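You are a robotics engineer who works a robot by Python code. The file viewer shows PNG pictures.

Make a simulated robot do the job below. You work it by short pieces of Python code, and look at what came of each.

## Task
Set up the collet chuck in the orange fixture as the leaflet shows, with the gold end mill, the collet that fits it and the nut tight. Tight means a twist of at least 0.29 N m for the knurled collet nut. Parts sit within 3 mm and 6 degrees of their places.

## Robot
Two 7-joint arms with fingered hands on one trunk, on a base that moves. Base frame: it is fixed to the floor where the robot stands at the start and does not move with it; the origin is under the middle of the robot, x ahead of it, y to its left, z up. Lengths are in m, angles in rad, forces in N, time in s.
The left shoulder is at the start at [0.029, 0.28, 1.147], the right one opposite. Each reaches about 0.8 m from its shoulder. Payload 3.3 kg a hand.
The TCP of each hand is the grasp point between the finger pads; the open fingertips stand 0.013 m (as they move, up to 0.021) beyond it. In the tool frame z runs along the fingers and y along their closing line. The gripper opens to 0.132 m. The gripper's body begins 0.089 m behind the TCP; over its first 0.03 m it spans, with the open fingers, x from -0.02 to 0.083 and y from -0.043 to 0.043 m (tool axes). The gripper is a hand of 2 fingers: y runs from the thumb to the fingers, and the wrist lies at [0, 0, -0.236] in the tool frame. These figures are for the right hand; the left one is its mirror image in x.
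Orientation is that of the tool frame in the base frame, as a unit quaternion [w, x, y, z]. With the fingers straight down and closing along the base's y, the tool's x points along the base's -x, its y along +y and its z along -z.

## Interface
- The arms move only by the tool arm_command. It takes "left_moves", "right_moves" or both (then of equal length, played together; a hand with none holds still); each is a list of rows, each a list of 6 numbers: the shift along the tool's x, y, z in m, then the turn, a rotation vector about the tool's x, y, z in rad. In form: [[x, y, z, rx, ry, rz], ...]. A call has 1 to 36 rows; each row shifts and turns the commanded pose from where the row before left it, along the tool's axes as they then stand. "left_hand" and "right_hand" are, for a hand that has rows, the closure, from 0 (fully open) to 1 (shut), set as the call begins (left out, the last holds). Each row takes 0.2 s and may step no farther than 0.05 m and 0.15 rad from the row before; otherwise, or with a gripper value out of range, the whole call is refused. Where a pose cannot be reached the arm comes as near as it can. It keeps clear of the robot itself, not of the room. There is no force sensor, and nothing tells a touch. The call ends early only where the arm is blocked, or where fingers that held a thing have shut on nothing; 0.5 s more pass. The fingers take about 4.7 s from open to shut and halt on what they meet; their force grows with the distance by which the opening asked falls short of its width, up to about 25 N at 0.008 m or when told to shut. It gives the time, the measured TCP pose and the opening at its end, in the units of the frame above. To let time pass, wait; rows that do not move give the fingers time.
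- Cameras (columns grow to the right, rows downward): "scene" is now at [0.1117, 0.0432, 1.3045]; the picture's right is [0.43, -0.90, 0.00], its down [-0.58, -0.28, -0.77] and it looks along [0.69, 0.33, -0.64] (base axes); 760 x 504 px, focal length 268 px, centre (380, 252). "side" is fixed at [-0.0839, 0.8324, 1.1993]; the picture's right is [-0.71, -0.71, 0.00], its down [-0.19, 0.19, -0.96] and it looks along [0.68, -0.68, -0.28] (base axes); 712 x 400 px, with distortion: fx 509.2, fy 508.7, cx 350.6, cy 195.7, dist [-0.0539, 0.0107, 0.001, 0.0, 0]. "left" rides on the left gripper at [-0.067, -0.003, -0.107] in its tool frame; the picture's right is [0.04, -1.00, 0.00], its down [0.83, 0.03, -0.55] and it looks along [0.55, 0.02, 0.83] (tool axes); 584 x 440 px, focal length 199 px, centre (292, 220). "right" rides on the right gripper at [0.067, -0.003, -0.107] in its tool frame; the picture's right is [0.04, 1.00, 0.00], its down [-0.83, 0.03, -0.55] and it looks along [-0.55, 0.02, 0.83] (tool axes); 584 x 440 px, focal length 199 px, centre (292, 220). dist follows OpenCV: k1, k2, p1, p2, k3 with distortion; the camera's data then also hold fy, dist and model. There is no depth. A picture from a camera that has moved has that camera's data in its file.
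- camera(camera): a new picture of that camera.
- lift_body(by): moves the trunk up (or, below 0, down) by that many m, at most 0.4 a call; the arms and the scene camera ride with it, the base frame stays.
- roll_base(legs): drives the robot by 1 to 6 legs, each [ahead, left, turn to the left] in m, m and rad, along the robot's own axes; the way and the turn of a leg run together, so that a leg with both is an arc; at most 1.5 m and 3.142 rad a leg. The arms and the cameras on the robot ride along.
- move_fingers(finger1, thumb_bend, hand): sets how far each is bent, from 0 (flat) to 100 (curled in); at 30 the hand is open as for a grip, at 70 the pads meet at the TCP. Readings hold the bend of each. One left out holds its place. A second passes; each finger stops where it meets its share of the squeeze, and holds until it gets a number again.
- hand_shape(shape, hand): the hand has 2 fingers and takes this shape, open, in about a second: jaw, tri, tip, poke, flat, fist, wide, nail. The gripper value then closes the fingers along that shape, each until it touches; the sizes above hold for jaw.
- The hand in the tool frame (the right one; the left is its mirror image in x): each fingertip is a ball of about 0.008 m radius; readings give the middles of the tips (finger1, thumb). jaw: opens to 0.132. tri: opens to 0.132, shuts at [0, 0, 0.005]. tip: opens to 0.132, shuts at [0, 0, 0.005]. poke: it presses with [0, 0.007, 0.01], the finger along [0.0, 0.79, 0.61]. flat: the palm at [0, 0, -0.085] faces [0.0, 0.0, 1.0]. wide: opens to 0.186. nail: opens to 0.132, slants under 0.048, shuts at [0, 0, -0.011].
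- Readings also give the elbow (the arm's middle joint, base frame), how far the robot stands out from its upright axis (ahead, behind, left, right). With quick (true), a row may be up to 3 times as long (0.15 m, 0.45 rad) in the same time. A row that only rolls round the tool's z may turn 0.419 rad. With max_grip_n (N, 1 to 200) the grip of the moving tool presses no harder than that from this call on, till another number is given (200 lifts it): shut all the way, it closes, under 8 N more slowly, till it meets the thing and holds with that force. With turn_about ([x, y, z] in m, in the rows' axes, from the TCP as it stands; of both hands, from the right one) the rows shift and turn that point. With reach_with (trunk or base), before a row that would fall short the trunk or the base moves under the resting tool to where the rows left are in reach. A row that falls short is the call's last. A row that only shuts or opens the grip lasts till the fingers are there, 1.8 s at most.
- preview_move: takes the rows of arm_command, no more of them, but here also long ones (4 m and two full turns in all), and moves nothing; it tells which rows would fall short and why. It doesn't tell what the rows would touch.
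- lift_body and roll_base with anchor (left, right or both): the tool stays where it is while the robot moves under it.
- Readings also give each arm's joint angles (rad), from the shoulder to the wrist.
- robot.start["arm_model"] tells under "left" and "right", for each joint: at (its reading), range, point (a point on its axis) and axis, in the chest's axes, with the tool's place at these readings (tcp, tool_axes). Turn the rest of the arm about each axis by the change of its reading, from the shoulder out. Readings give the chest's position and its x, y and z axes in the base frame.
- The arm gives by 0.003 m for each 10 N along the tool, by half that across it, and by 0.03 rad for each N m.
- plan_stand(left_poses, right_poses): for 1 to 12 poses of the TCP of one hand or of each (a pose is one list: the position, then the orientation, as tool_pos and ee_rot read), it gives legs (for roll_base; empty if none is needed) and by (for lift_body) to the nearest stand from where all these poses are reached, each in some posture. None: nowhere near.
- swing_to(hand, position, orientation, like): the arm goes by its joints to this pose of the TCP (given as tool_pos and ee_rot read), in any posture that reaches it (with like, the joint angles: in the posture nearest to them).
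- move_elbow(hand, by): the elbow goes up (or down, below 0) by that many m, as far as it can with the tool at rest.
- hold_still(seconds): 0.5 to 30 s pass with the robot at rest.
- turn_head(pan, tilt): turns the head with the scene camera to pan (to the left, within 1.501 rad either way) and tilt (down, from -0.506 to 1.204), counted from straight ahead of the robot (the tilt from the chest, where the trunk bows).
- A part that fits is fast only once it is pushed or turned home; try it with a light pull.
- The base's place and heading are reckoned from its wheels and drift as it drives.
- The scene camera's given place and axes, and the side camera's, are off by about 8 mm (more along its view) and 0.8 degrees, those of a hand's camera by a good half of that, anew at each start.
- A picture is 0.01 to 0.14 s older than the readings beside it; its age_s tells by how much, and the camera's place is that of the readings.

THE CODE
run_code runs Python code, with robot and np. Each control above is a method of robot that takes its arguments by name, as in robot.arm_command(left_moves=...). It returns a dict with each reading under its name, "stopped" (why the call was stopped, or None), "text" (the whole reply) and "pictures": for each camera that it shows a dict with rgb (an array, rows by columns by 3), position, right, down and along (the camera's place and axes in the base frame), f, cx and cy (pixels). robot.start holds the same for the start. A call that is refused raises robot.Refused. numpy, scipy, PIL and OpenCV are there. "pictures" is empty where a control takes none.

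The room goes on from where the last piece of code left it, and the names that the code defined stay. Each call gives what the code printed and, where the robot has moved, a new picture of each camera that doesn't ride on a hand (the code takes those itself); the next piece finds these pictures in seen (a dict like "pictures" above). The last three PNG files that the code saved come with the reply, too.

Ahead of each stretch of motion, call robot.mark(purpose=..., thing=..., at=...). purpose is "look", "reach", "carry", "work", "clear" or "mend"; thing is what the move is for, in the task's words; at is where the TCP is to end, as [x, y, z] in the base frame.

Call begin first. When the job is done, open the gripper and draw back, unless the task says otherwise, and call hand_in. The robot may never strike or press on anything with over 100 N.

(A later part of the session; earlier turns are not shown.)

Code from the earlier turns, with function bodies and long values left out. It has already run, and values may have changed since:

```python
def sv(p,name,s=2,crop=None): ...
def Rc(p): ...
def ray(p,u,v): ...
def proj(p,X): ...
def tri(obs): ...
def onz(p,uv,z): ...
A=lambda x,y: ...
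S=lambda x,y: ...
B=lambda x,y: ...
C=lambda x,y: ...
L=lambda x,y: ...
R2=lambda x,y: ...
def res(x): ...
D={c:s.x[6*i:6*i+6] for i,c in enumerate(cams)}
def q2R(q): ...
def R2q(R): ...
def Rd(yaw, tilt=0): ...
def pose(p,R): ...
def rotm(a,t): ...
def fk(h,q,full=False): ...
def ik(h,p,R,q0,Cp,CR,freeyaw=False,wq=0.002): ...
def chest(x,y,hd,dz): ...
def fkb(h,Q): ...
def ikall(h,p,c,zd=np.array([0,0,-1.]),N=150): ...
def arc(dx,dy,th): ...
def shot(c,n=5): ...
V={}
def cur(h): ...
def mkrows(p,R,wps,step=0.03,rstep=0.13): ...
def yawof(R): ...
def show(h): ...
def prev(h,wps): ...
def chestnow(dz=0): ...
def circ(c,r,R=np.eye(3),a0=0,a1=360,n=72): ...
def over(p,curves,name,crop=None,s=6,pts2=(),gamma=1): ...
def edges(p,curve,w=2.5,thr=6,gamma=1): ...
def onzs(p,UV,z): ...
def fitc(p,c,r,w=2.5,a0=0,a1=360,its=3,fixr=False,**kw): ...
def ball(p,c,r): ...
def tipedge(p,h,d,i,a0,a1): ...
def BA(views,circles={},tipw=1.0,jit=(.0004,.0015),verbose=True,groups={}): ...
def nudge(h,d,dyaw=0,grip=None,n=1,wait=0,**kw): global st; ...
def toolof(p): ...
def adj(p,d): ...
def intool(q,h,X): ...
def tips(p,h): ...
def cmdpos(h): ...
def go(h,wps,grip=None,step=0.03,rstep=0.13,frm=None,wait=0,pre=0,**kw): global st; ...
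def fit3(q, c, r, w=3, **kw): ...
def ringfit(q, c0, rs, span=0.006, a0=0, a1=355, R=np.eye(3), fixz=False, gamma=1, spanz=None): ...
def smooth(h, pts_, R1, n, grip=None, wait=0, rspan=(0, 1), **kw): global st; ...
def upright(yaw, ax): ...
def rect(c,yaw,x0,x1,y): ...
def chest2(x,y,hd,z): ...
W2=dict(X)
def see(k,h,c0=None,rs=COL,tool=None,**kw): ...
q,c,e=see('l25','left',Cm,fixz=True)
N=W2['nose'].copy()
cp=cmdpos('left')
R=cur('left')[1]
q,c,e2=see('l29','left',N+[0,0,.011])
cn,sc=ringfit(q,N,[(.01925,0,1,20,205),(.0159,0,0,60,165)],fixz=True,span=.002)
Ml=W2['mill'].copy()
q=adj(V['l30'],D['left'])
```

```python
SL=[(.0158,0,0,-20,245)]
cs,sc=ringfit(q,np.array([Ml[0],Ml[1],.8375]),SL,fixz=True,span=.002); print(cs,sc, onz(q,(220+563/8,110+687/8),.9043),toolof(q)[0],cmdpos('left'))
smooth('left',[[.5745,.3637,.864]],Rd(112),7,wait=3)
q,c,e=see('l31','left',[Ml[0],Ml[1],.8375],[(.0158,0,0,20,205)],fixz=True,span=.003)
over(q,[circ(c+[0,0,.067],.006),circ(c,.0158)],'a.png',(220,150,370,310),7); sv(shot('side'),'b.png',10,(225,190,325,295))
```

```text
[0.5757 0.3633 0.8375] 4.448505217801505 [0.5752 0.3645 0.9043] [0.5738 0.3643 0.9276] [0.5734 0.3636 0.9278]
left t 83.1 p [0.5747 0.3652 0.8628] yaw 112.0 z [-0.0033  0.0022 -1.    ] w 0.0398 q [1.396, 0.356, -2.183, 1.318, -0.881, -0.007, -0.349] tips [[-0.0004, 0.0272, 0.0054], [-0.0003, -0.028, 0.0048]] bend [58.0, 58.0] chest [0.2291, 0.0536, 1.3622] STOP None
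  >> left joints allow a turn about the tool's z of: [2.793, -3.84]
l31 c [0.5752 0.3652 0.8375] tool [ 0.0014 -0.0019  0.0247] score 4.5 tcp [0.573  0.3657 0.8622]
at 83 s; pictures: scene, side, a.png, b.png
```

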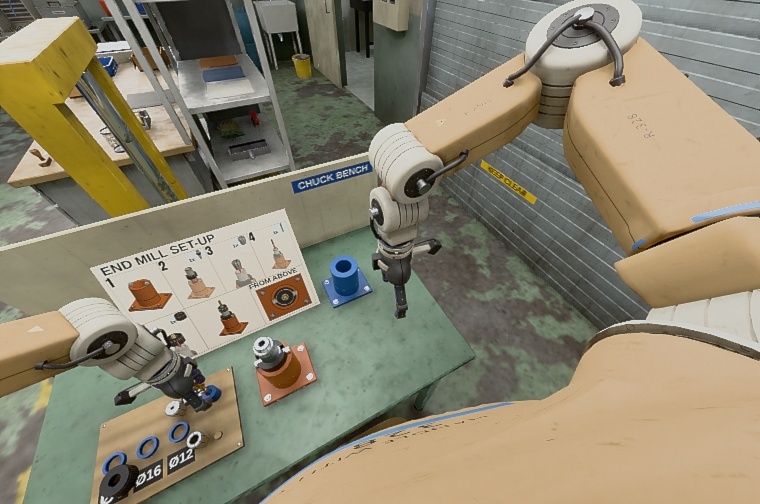

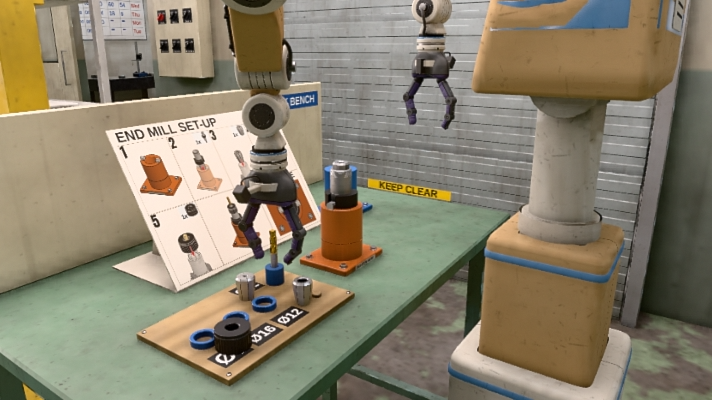

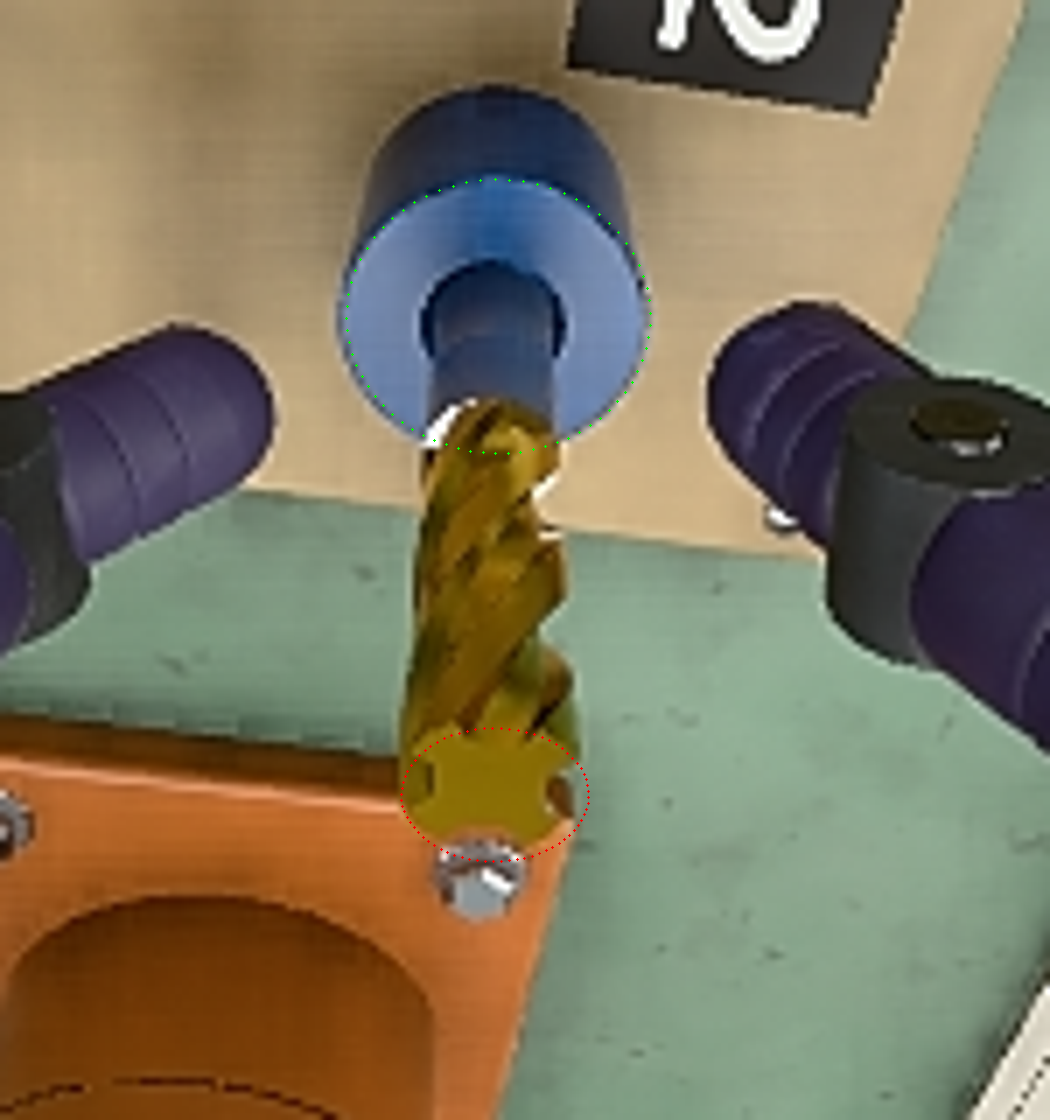

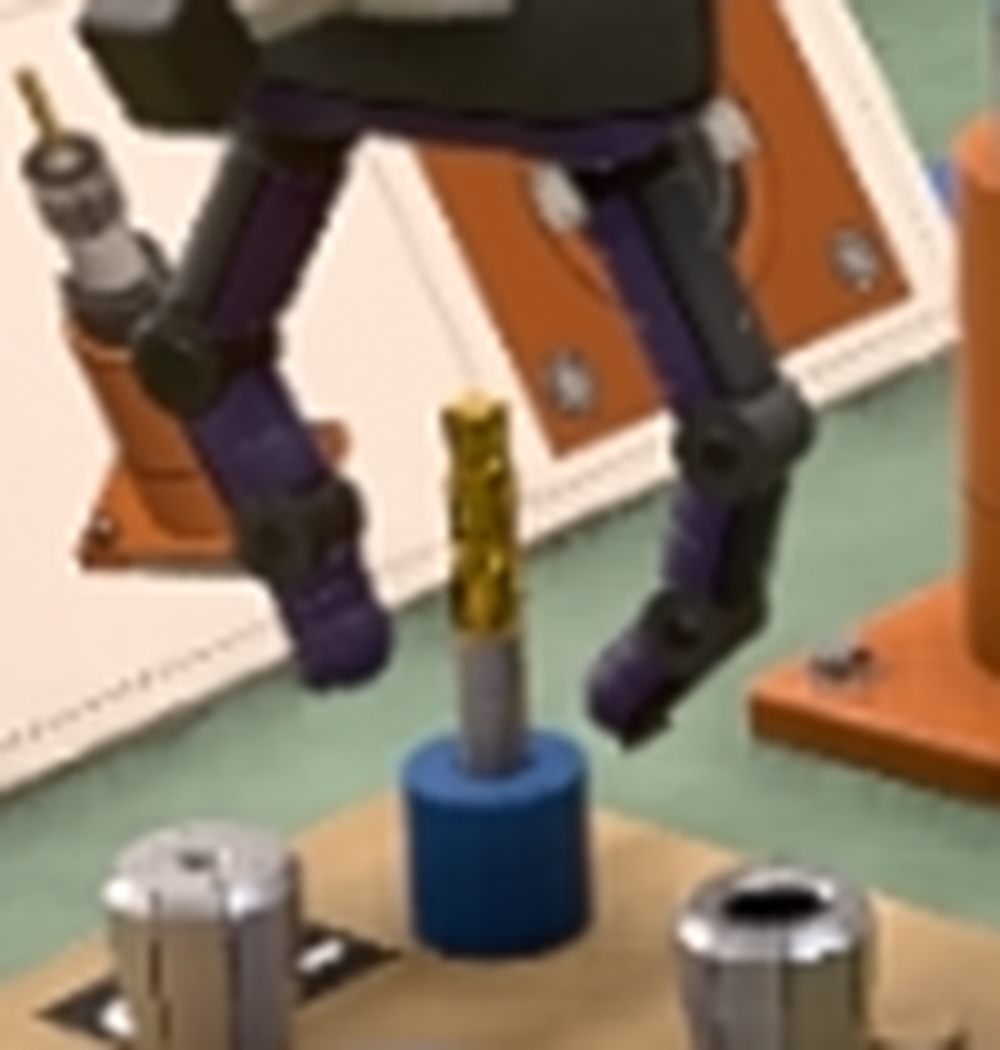

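```python
nudge('left',[.0003,-.0007,.0005],grip=1.0,wait=11,max_grip_n=7)
q,c,e=see('l32','left',[Ml[0],Ml[1],.8375],[(.0158,0,0,40,185)],fixz=True,span=.003)
over(q,[circ(c+[0,0,.067],.006),circ(c,.0158)],'a.png',(220,150,370,310),7); sv(shot('side'),'b.png',10,(225,190,325,295))
```

```text
left t 87.1 p [0.5753 0.3652 0.8644] yaw 112.0 z [-0.0033  0.0022 -1.    ] w 0.0081 q [1.398, 0.356, -2.182, 1.323, -0.885, -0.009, -0.346] tips [[0.0004, 0.0125, 0.0045], [-0.0004, -0.0111, 0.005]] bend [67.0, 68.0] chest [0.2293, 0.0537, 1.3622] STOP None
  >> left joints allow a turn about the tool's z of: [2.793, -3.84]
l32 c [0.5747 0.3631 0.8375] tool [ 0.001  -0.0011  0.0269] score 3.9 tcp [0.5734 0.3636 0.8644]
at 87 s; pictures: scene, side, a.png, b.png
```

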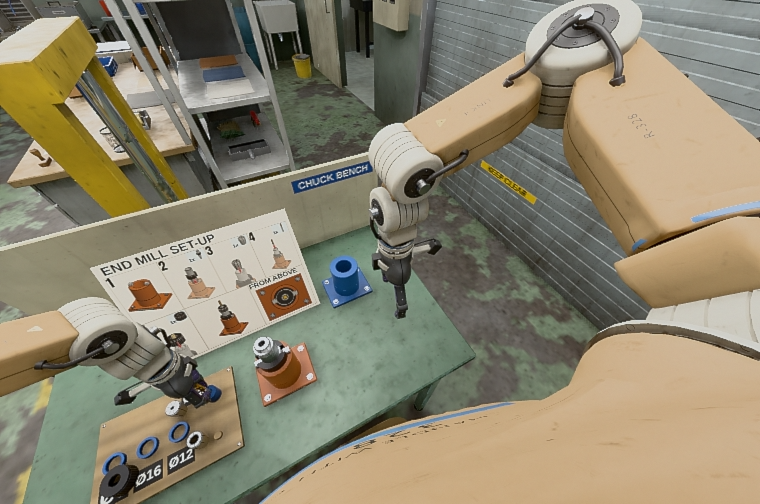

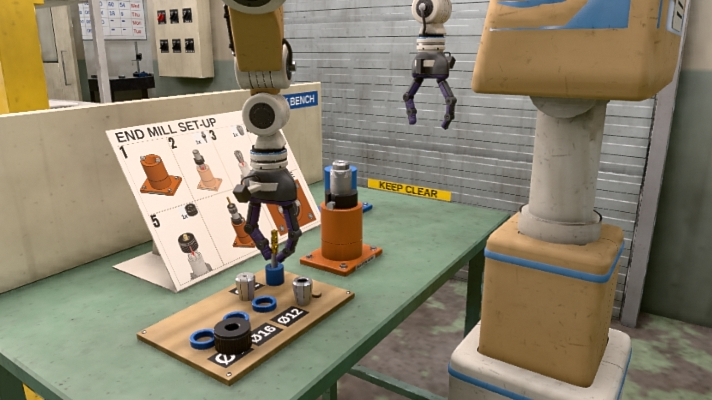

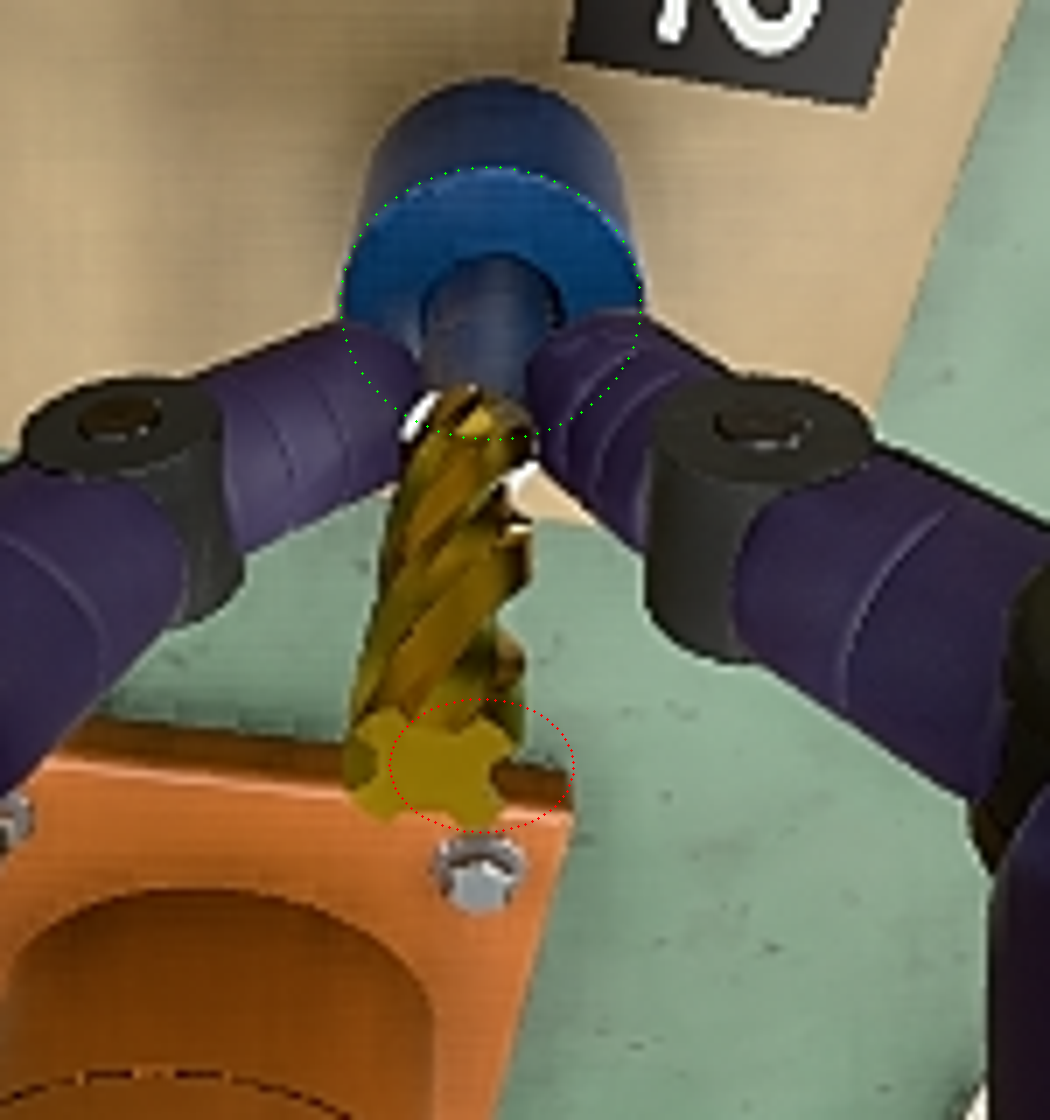

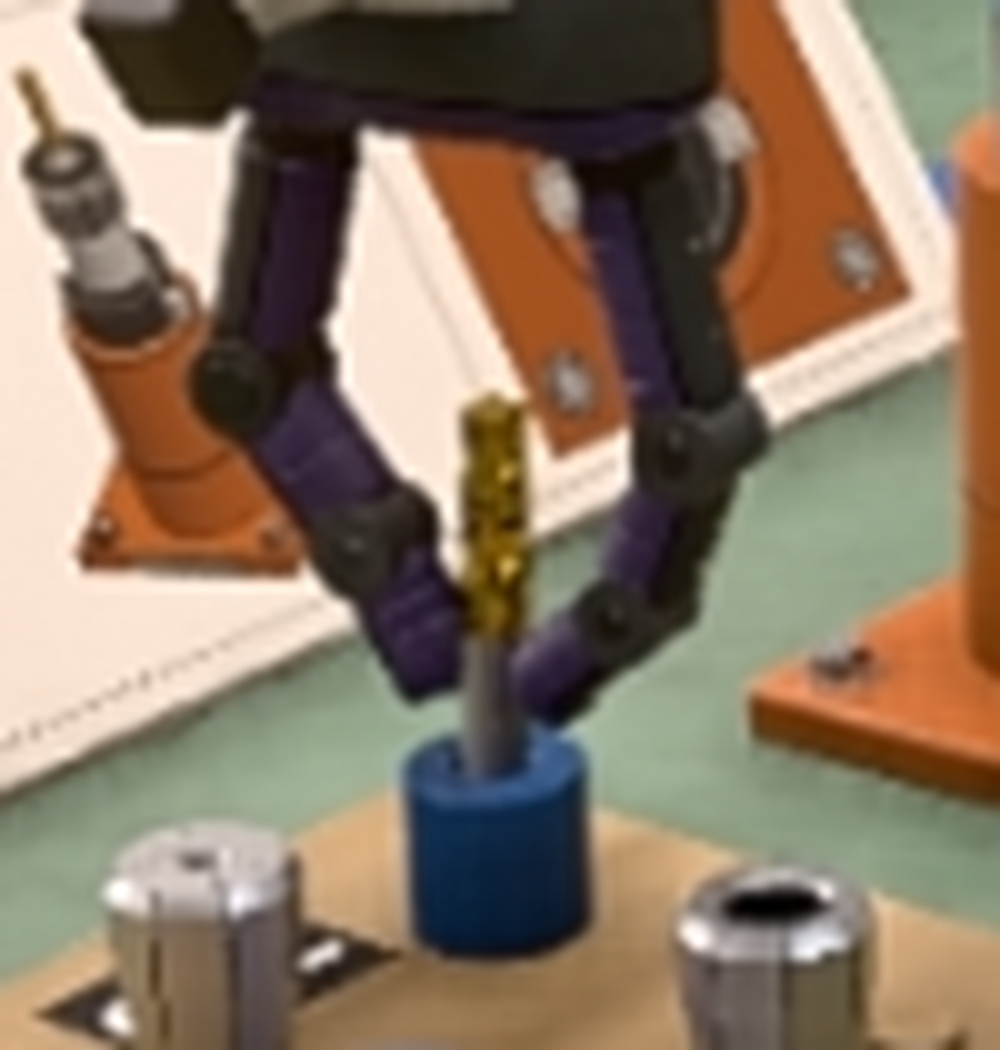

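```python
robot.mark(purpose='carry',thing='gold end mill',at=[N[0],N[1],1.008])
nudge('left',[0,0,.042],n=8,wait=1)
q,c,e=see('l33','left',[Ml[0],Ml[1],.8375],[(.0158,0,0,20,205)],fixz=True,span=.003)
V['d33']=shot('side'); V['s33']=shot('scene')
over(q,[circ(c,.0158)],'a.png',(240,130,340,290),8,gamma=.7); sv(V['d33'],'b.png',10,(225,180,325,285))
```

```text
left t 89.0 p [0.5748 0.3627 0.9069] yaw 112.0 z [-0.0022  0.0039 -1.    ] w 0.008 q [1.499, 0.407, -2.138, 1.464, -0.972, -0.01, -0.288] tips [[0.0004, 0.0125, 0.0045], [-0.0004, -0.0111, 0.005]] bend [67.0, 68.0] chest [0.2291, 0.0537, 1.3622] STOP None
  >> left joints allow a turn about the tool's z of: [2.793, -3.491]
l33 c [0.5761 0.3642 0.8375] tool [-0.0001 -0.0022  0.0684] score 4.3 tcp [0.5742 0.3631 0.9059]
at 89 s; pictures: scene, side, a.png, b.png
```

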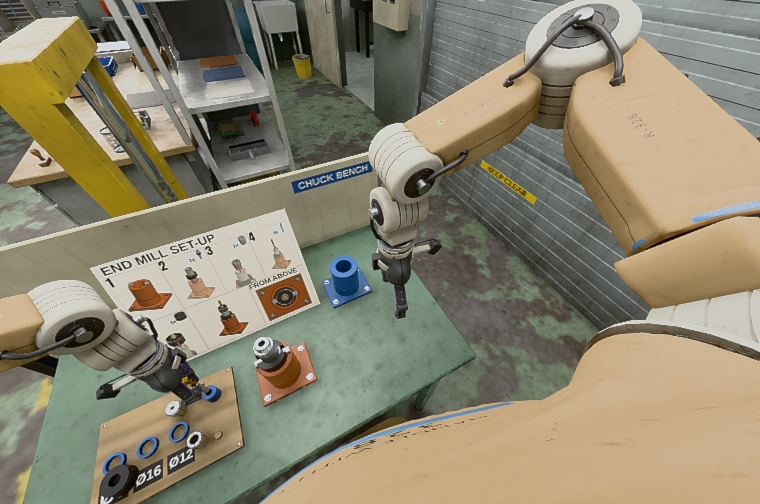

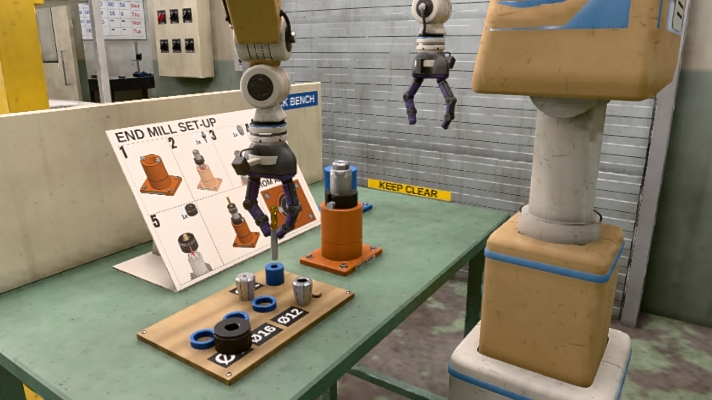

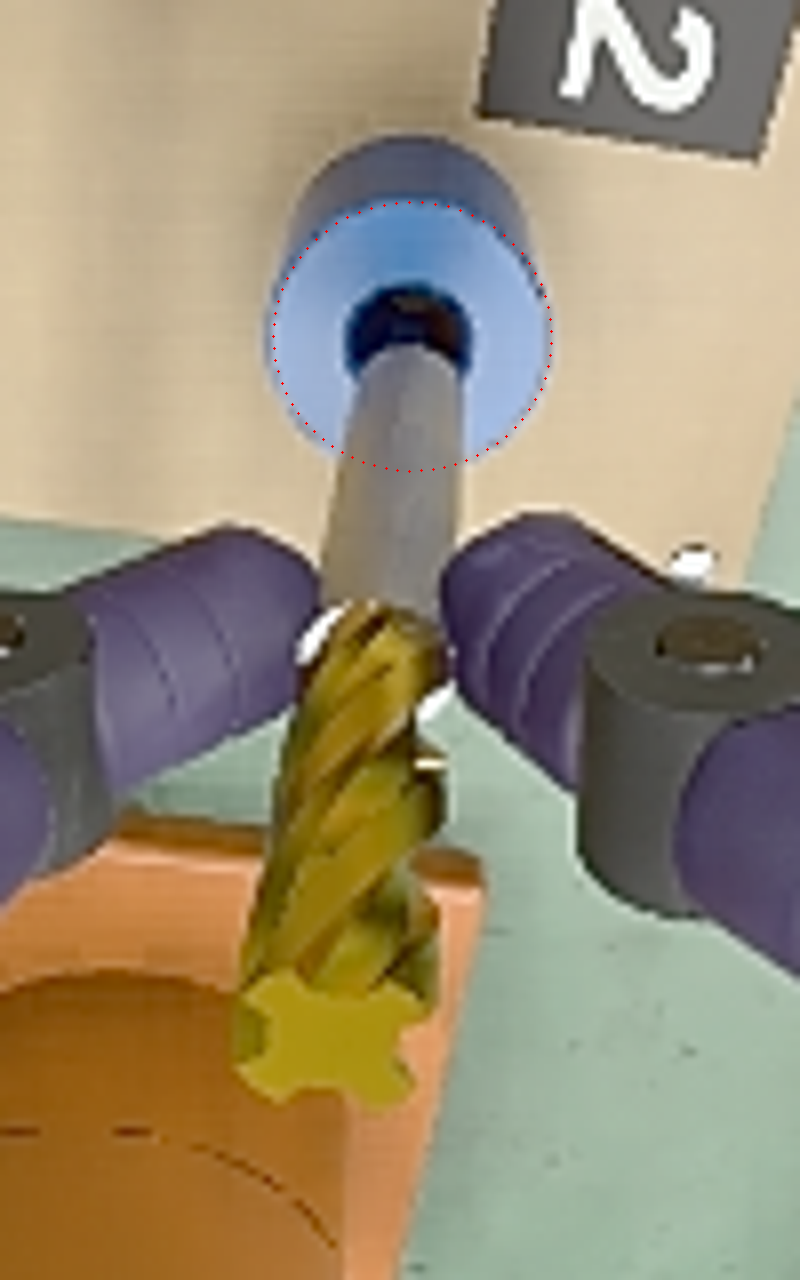

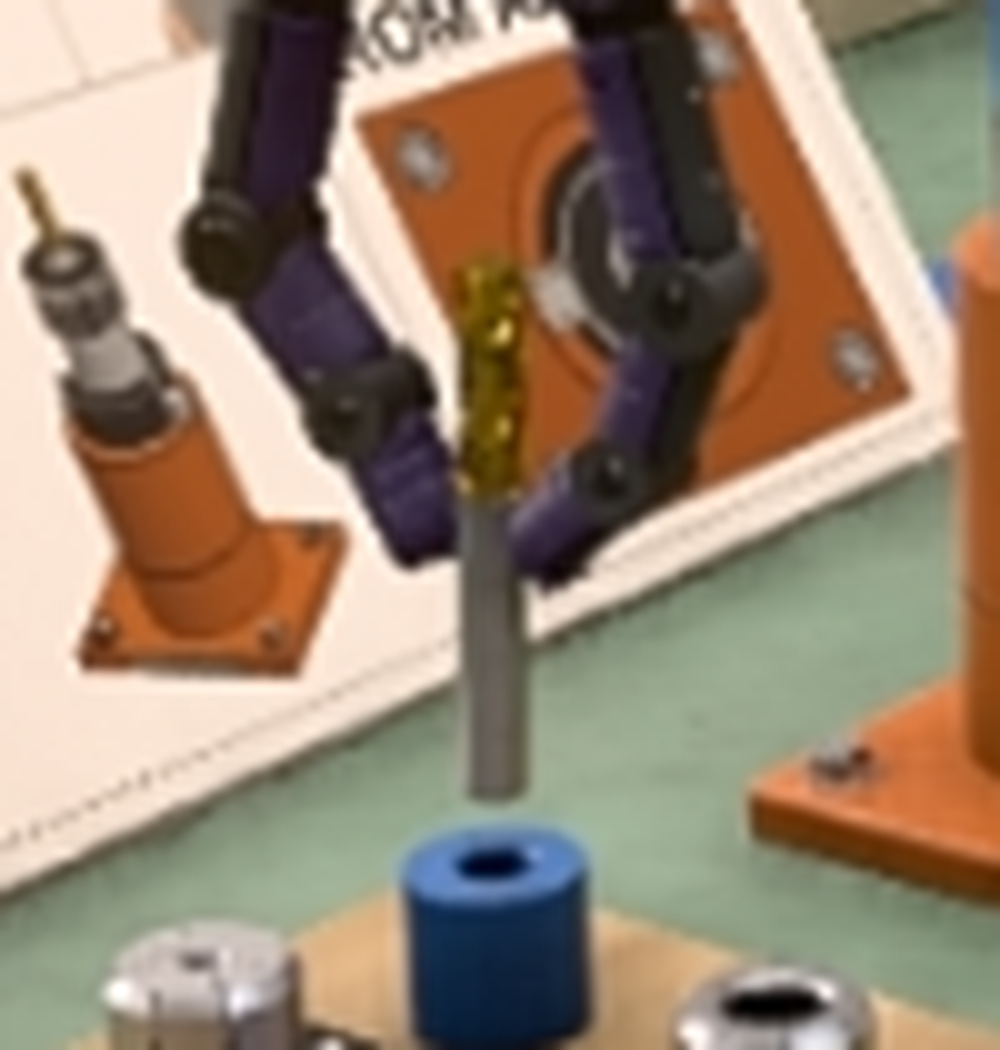

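```python
def toolcam(p):
    q=adj(p,D[p['cam']]); t,R=toolof(q); o=dict(q); o['position']=R.T@(q['position']-t)
    for a in ['right','down','along']: o[a]=R.T@q[a]
    return o
tq=toolcam(V['l33']); mt=onz(tq,(240+335/8,130+1040/8),-.0400); mb=onz(tq,(240+411/8,130+393/8),.0555); print(mt,mb)
mb2,sc=ringfit(tq,mb,[(.006,0,0,95,265)],span=.0015,fixz=True,gamma=.7); print(mb2,sc)
ax=(mb+mb2)/2-mt; print(ax/ax[2]); Rm=upright(112,ax); mb=(mb+mb2)/2
CT_=np.array([N[0],N[1]-.0003,.9925]); tgt=CT_+[0,0,.009]-Rm@mb; print(tgt)
smooth('left',[[.575,.358,.96],[.578,.31,1.045],[.581,.235,1.072],tgt],Rm,16,wait=3)
q,c,e=see('l34','left',CT_,[(.0137,0,1,-15,240)],fixz=True,span=.003)
p,R=toolof(q); V['d34']=shot('side'); V['r34']=shot('right',8); print('bottom',p+R@mb,'top',p+R@mt)
over(q,[circ(c,.0137),circ(p+R@mb,.006),circ(p+R@mt,.006)],'a.png',(240,130,340,290),8,gamma=.7); sv(V['d34'],'b.png',10,(290,90,390,195)); sv(V['r34'],'c.png',7,(230,280,370,410))
```

```text
[ 0.001   0.0023 -0.04  ] [ 0.0006 -0.002   0.0555]
[ 0.0012 -0.0017  0.0555] 5.944624390939263
[-0.0007 -0.0439  1.    ]
[0.5837 0.1984 1.057 ]
left t 93.5 p [0.5847 0.1992 1.058 ] yaw 112.0 z [-0.0422 -0.0197 -0.9989] w 0.0078 q [1.813, 0.038, -1.941, 1.513, -1.213, 0.3, 0.115] tips [[0.0004, 0.0125, 0.0045], [-0.0004, -0.0111, 0.005]] bend [67.0, 68.0] chest [0.2294, 0.0528, 1.3621] STOP None
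  >> left joints allow a turn about the tool's z of: [3.491, -2.967]
l34 c [0.584  0.1983 0.9925] tool [ 0.0008 -0.0021  0.0648] score 7.1 tcp [0.5844 0.1994 1.0573]
bottom [0.5842 0.1983 1.0018] top [0.5842 0.1984 1.0973]
at 94 s; pictures: scene, side, a.png, b.png, c.png
```

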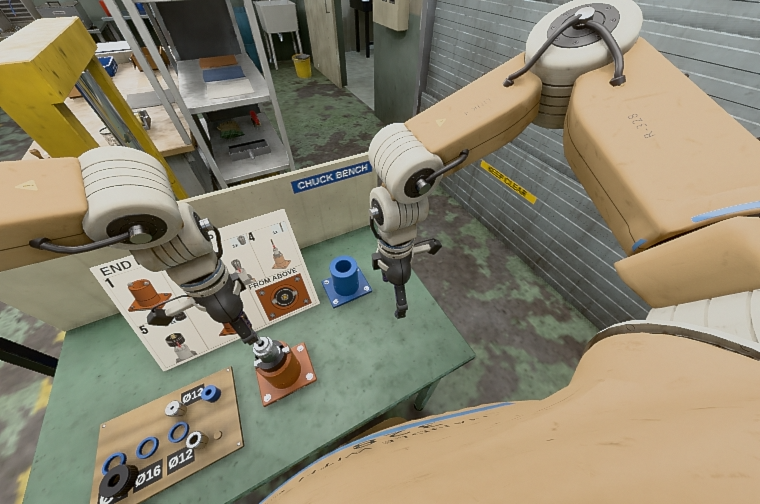

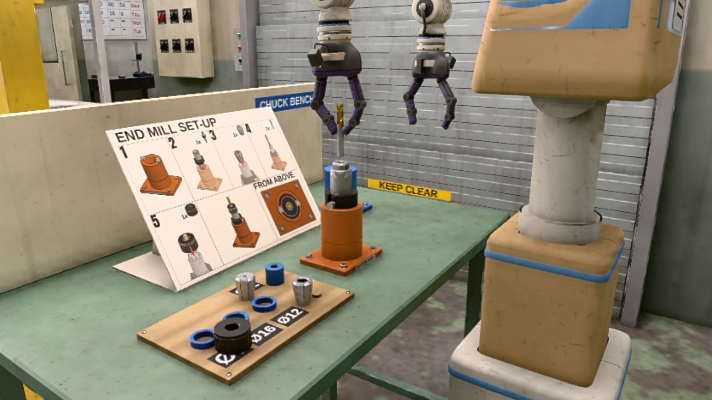

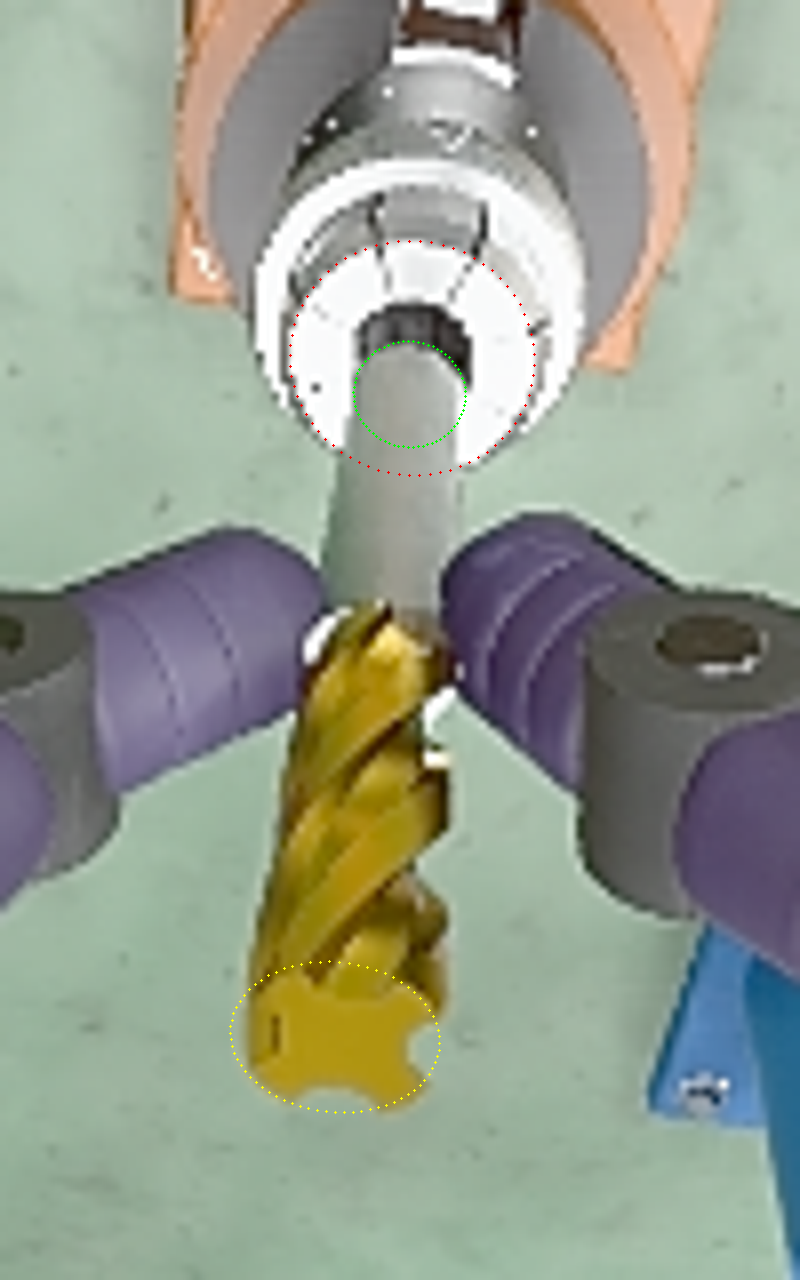

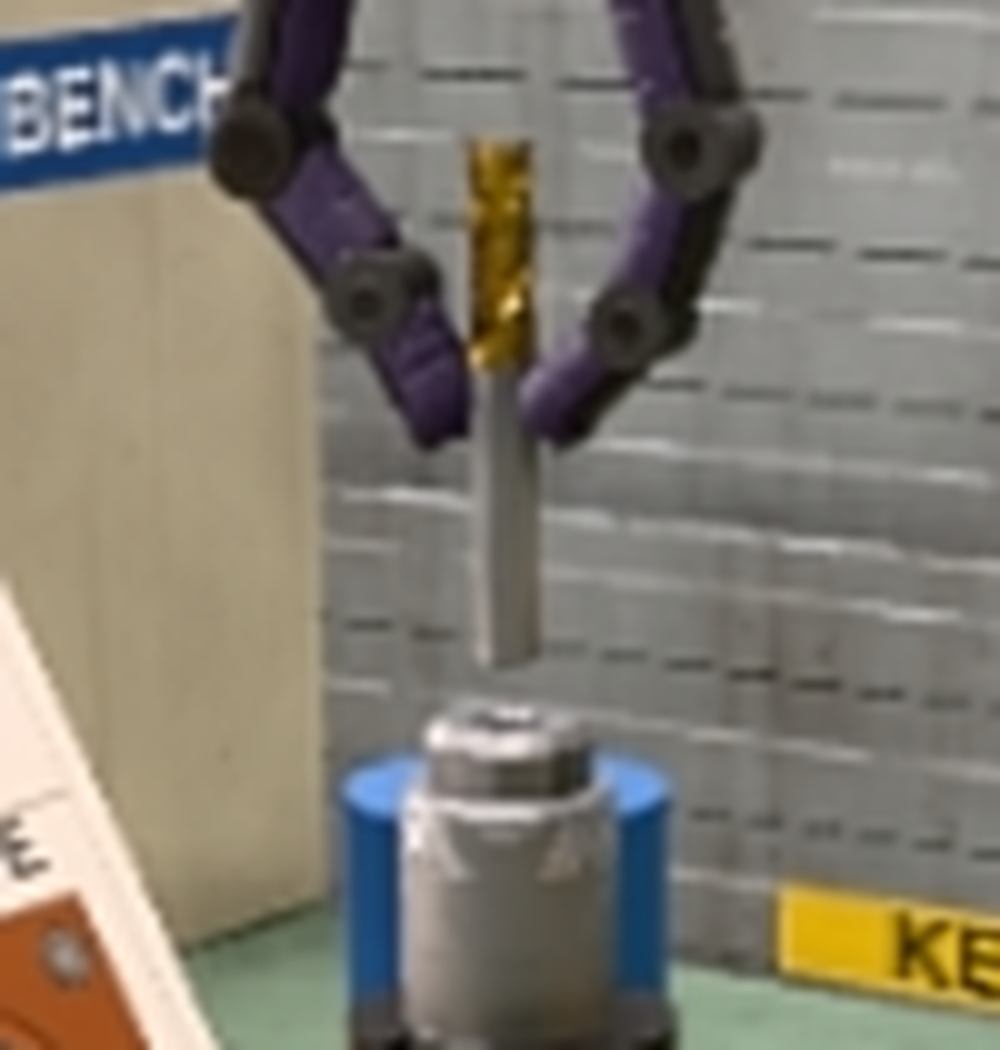

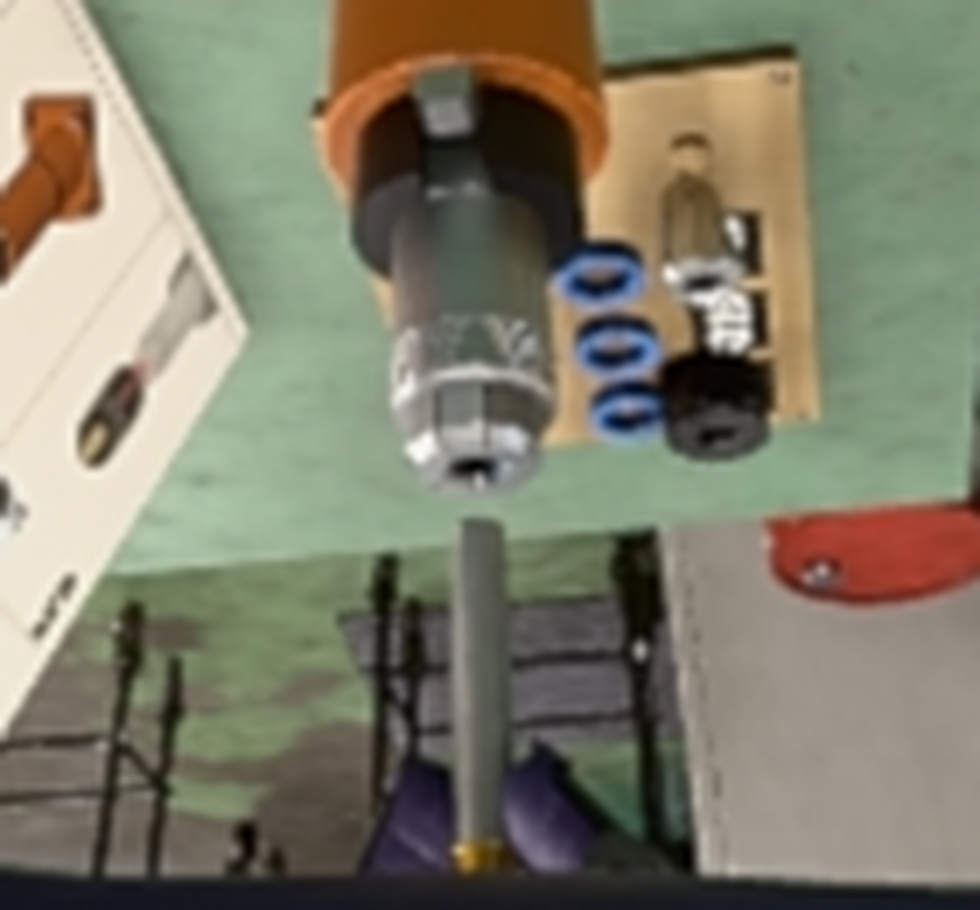

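```python
tq=toolcam(V['l34']); mt=onz(tq,(240+349/8,130+1043/8),-.0400); mb=onz(tq,(240+409/8,130+397/8),.0555); print(mt,mb)
p,R=toolof(q); Rm=upright(112,mb-mt); b=p+R@mb; print('bottom',b,'collet',c)
go('left',[(b+[.0004,.0001,-.007]-Rm@mb,Rm,.003)],frm=(p,R),wait=2)
q,c,e=see('l35','left',CT_,[(.0137,0,1,-15,240)],fixz=True,span=.003)
p,R=toolof(q); V['d35']=shot('side'); V['r35']=shot('right',8); print('bottom',p+R@mb,'top',p+R@mt)
over(q,[circ(c,.0137),circ(p+R@mb,.006)[::4]],'a.png',(265,150,320,205),16); sv(V['d35'],'b.png',16,(315,135,365,180)); sv(V['r35'],'c.png',16,(275,325,320,370))
```

```text
[ 0.0012  0.0015 -0.04  ] [ 0.001  -0.0018  0.0555]
bottom [0.5842 0.1981 1.0018] collet [0.584  0.1983 0.9925]
left t 94.6 p [0.5842 0.1978 1.0511] yaw 112.0 z [-0.0322 -0.012  -0.9994] w 0.0078 q [1.799, 0.033, -1.946, 1.524, -1.208, 0.272, 0.129] tips [[0.0004, 0.0125, 0.0045], [-0.0004, -0.0111, 0.005]] bend [67.0, 68.0] chest [0.2294, 0.0527, 1.3621] STOP None
  >> left joints allow a turn about the tool's z of: [3.491, -2.967]
l35 c [0.5827 0.1965 0.9925] tool [ 0.0016 -0.0021  0.0592] score 7.3 tcp [0.5821 0.1981 1.0517]
bottom [0.5824 0.197  0.9962] top [0.5824 0.1969 1.0918]
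at 95 s; pictures: scene, side, a.png, b.png, c.png
```

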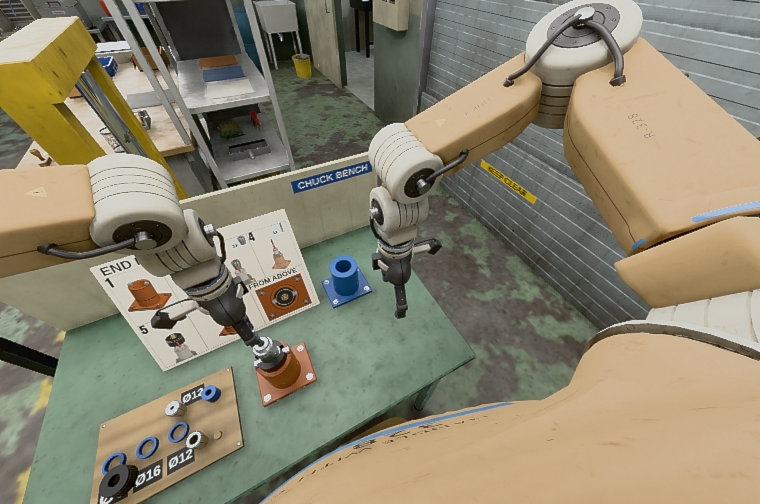

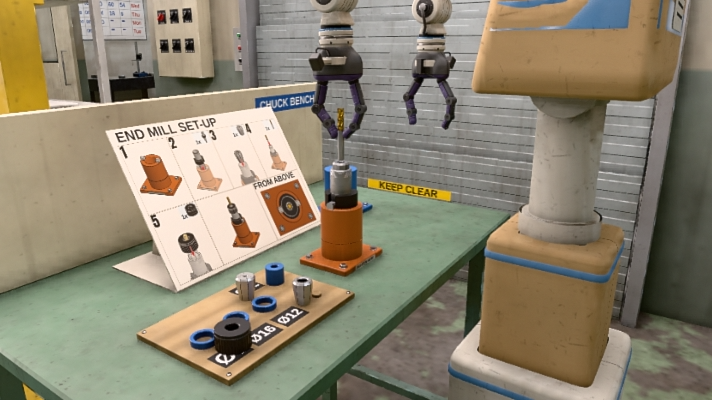

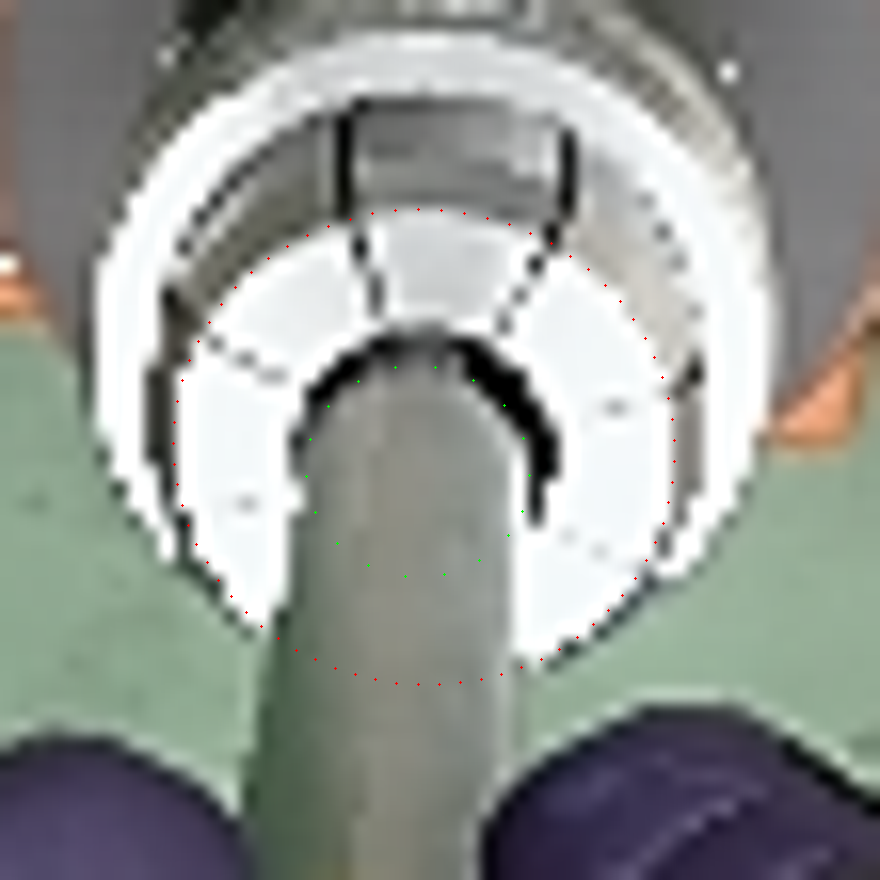

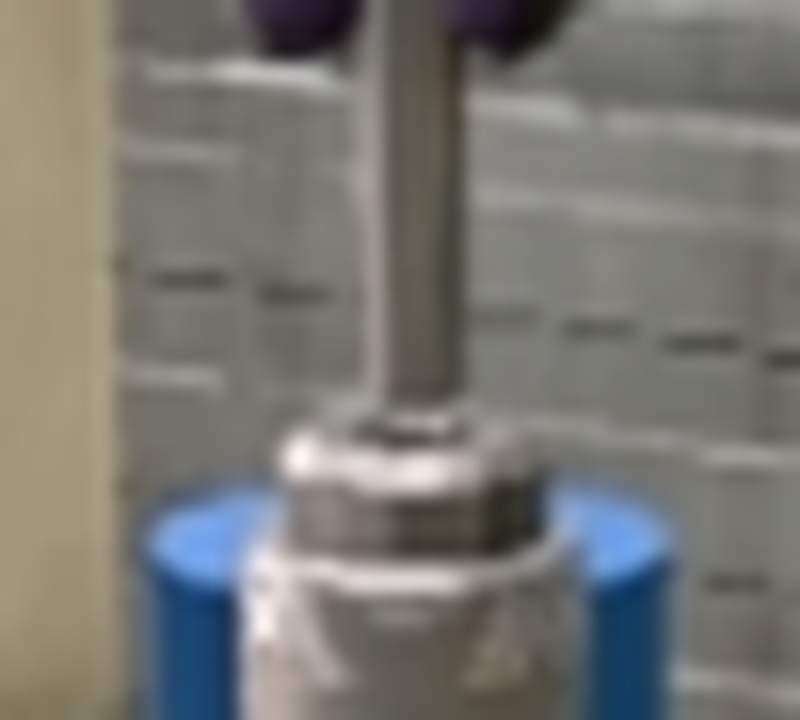

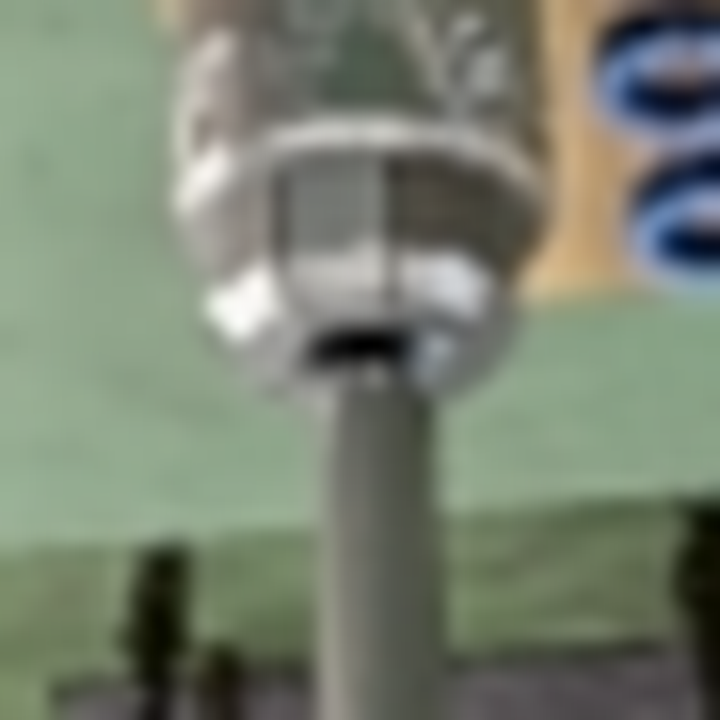

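```python
p,R=cur('left')
go('left',[(p+[.0008,-.0002,-.001],R),(p+[.0008,-.0002,-.011],R,.002)],frm=(p,R),wait=1)
q,c,e=see('l36','left',CT_,[(.0137,0,1,-15,240)],fixz=True,span=.003)
p,R=toolof(q); V['d36']=shot('side'); V['r36']=shot('right',8); print('bottom',p+R@mb,'top',p+R@mt)
over(q,[circ(c,.0137),circ(p+R@mb,.006),circ(p+R@mt,.006)],'a.png',(240,130,340,290),8,gamma=.7); sv(V['d36'],'b.png',10,(290,90,390,195)); sv(V['r36'],'c.png',7,(230,280,370,410))
```

```text
left t 96.1 p [0.5864 0.198  1.0402] yaw 112.0 z [-0.0322 -0.012  -0.9994] w 0.0078 q [1.777, 0.024, -1.962, 1.501, -1.194, 0.26, 0.117] tips [[0.0004, 0.0125, 0.0045], [-0.0004, -0.0111, 0.005]] bend [67.0, 68.0] chest [0.2294, 0.0527, 1.3621] STOP None
  >> left joints allow a turn about the tool's z of: [3.491, -2.967]
l36 c [0.5836 0.1966 0.9925] tool [ 0.0009 -0.0003  0.0481] score 6.7 tcp [0.5845 0.198  1.0405]
bottom [0.5847 0.197  0.985 ] top [0.5849 0.1968 1.0806]
at 96 s; pictures: scene, side, a.png, b.png, c.png
```

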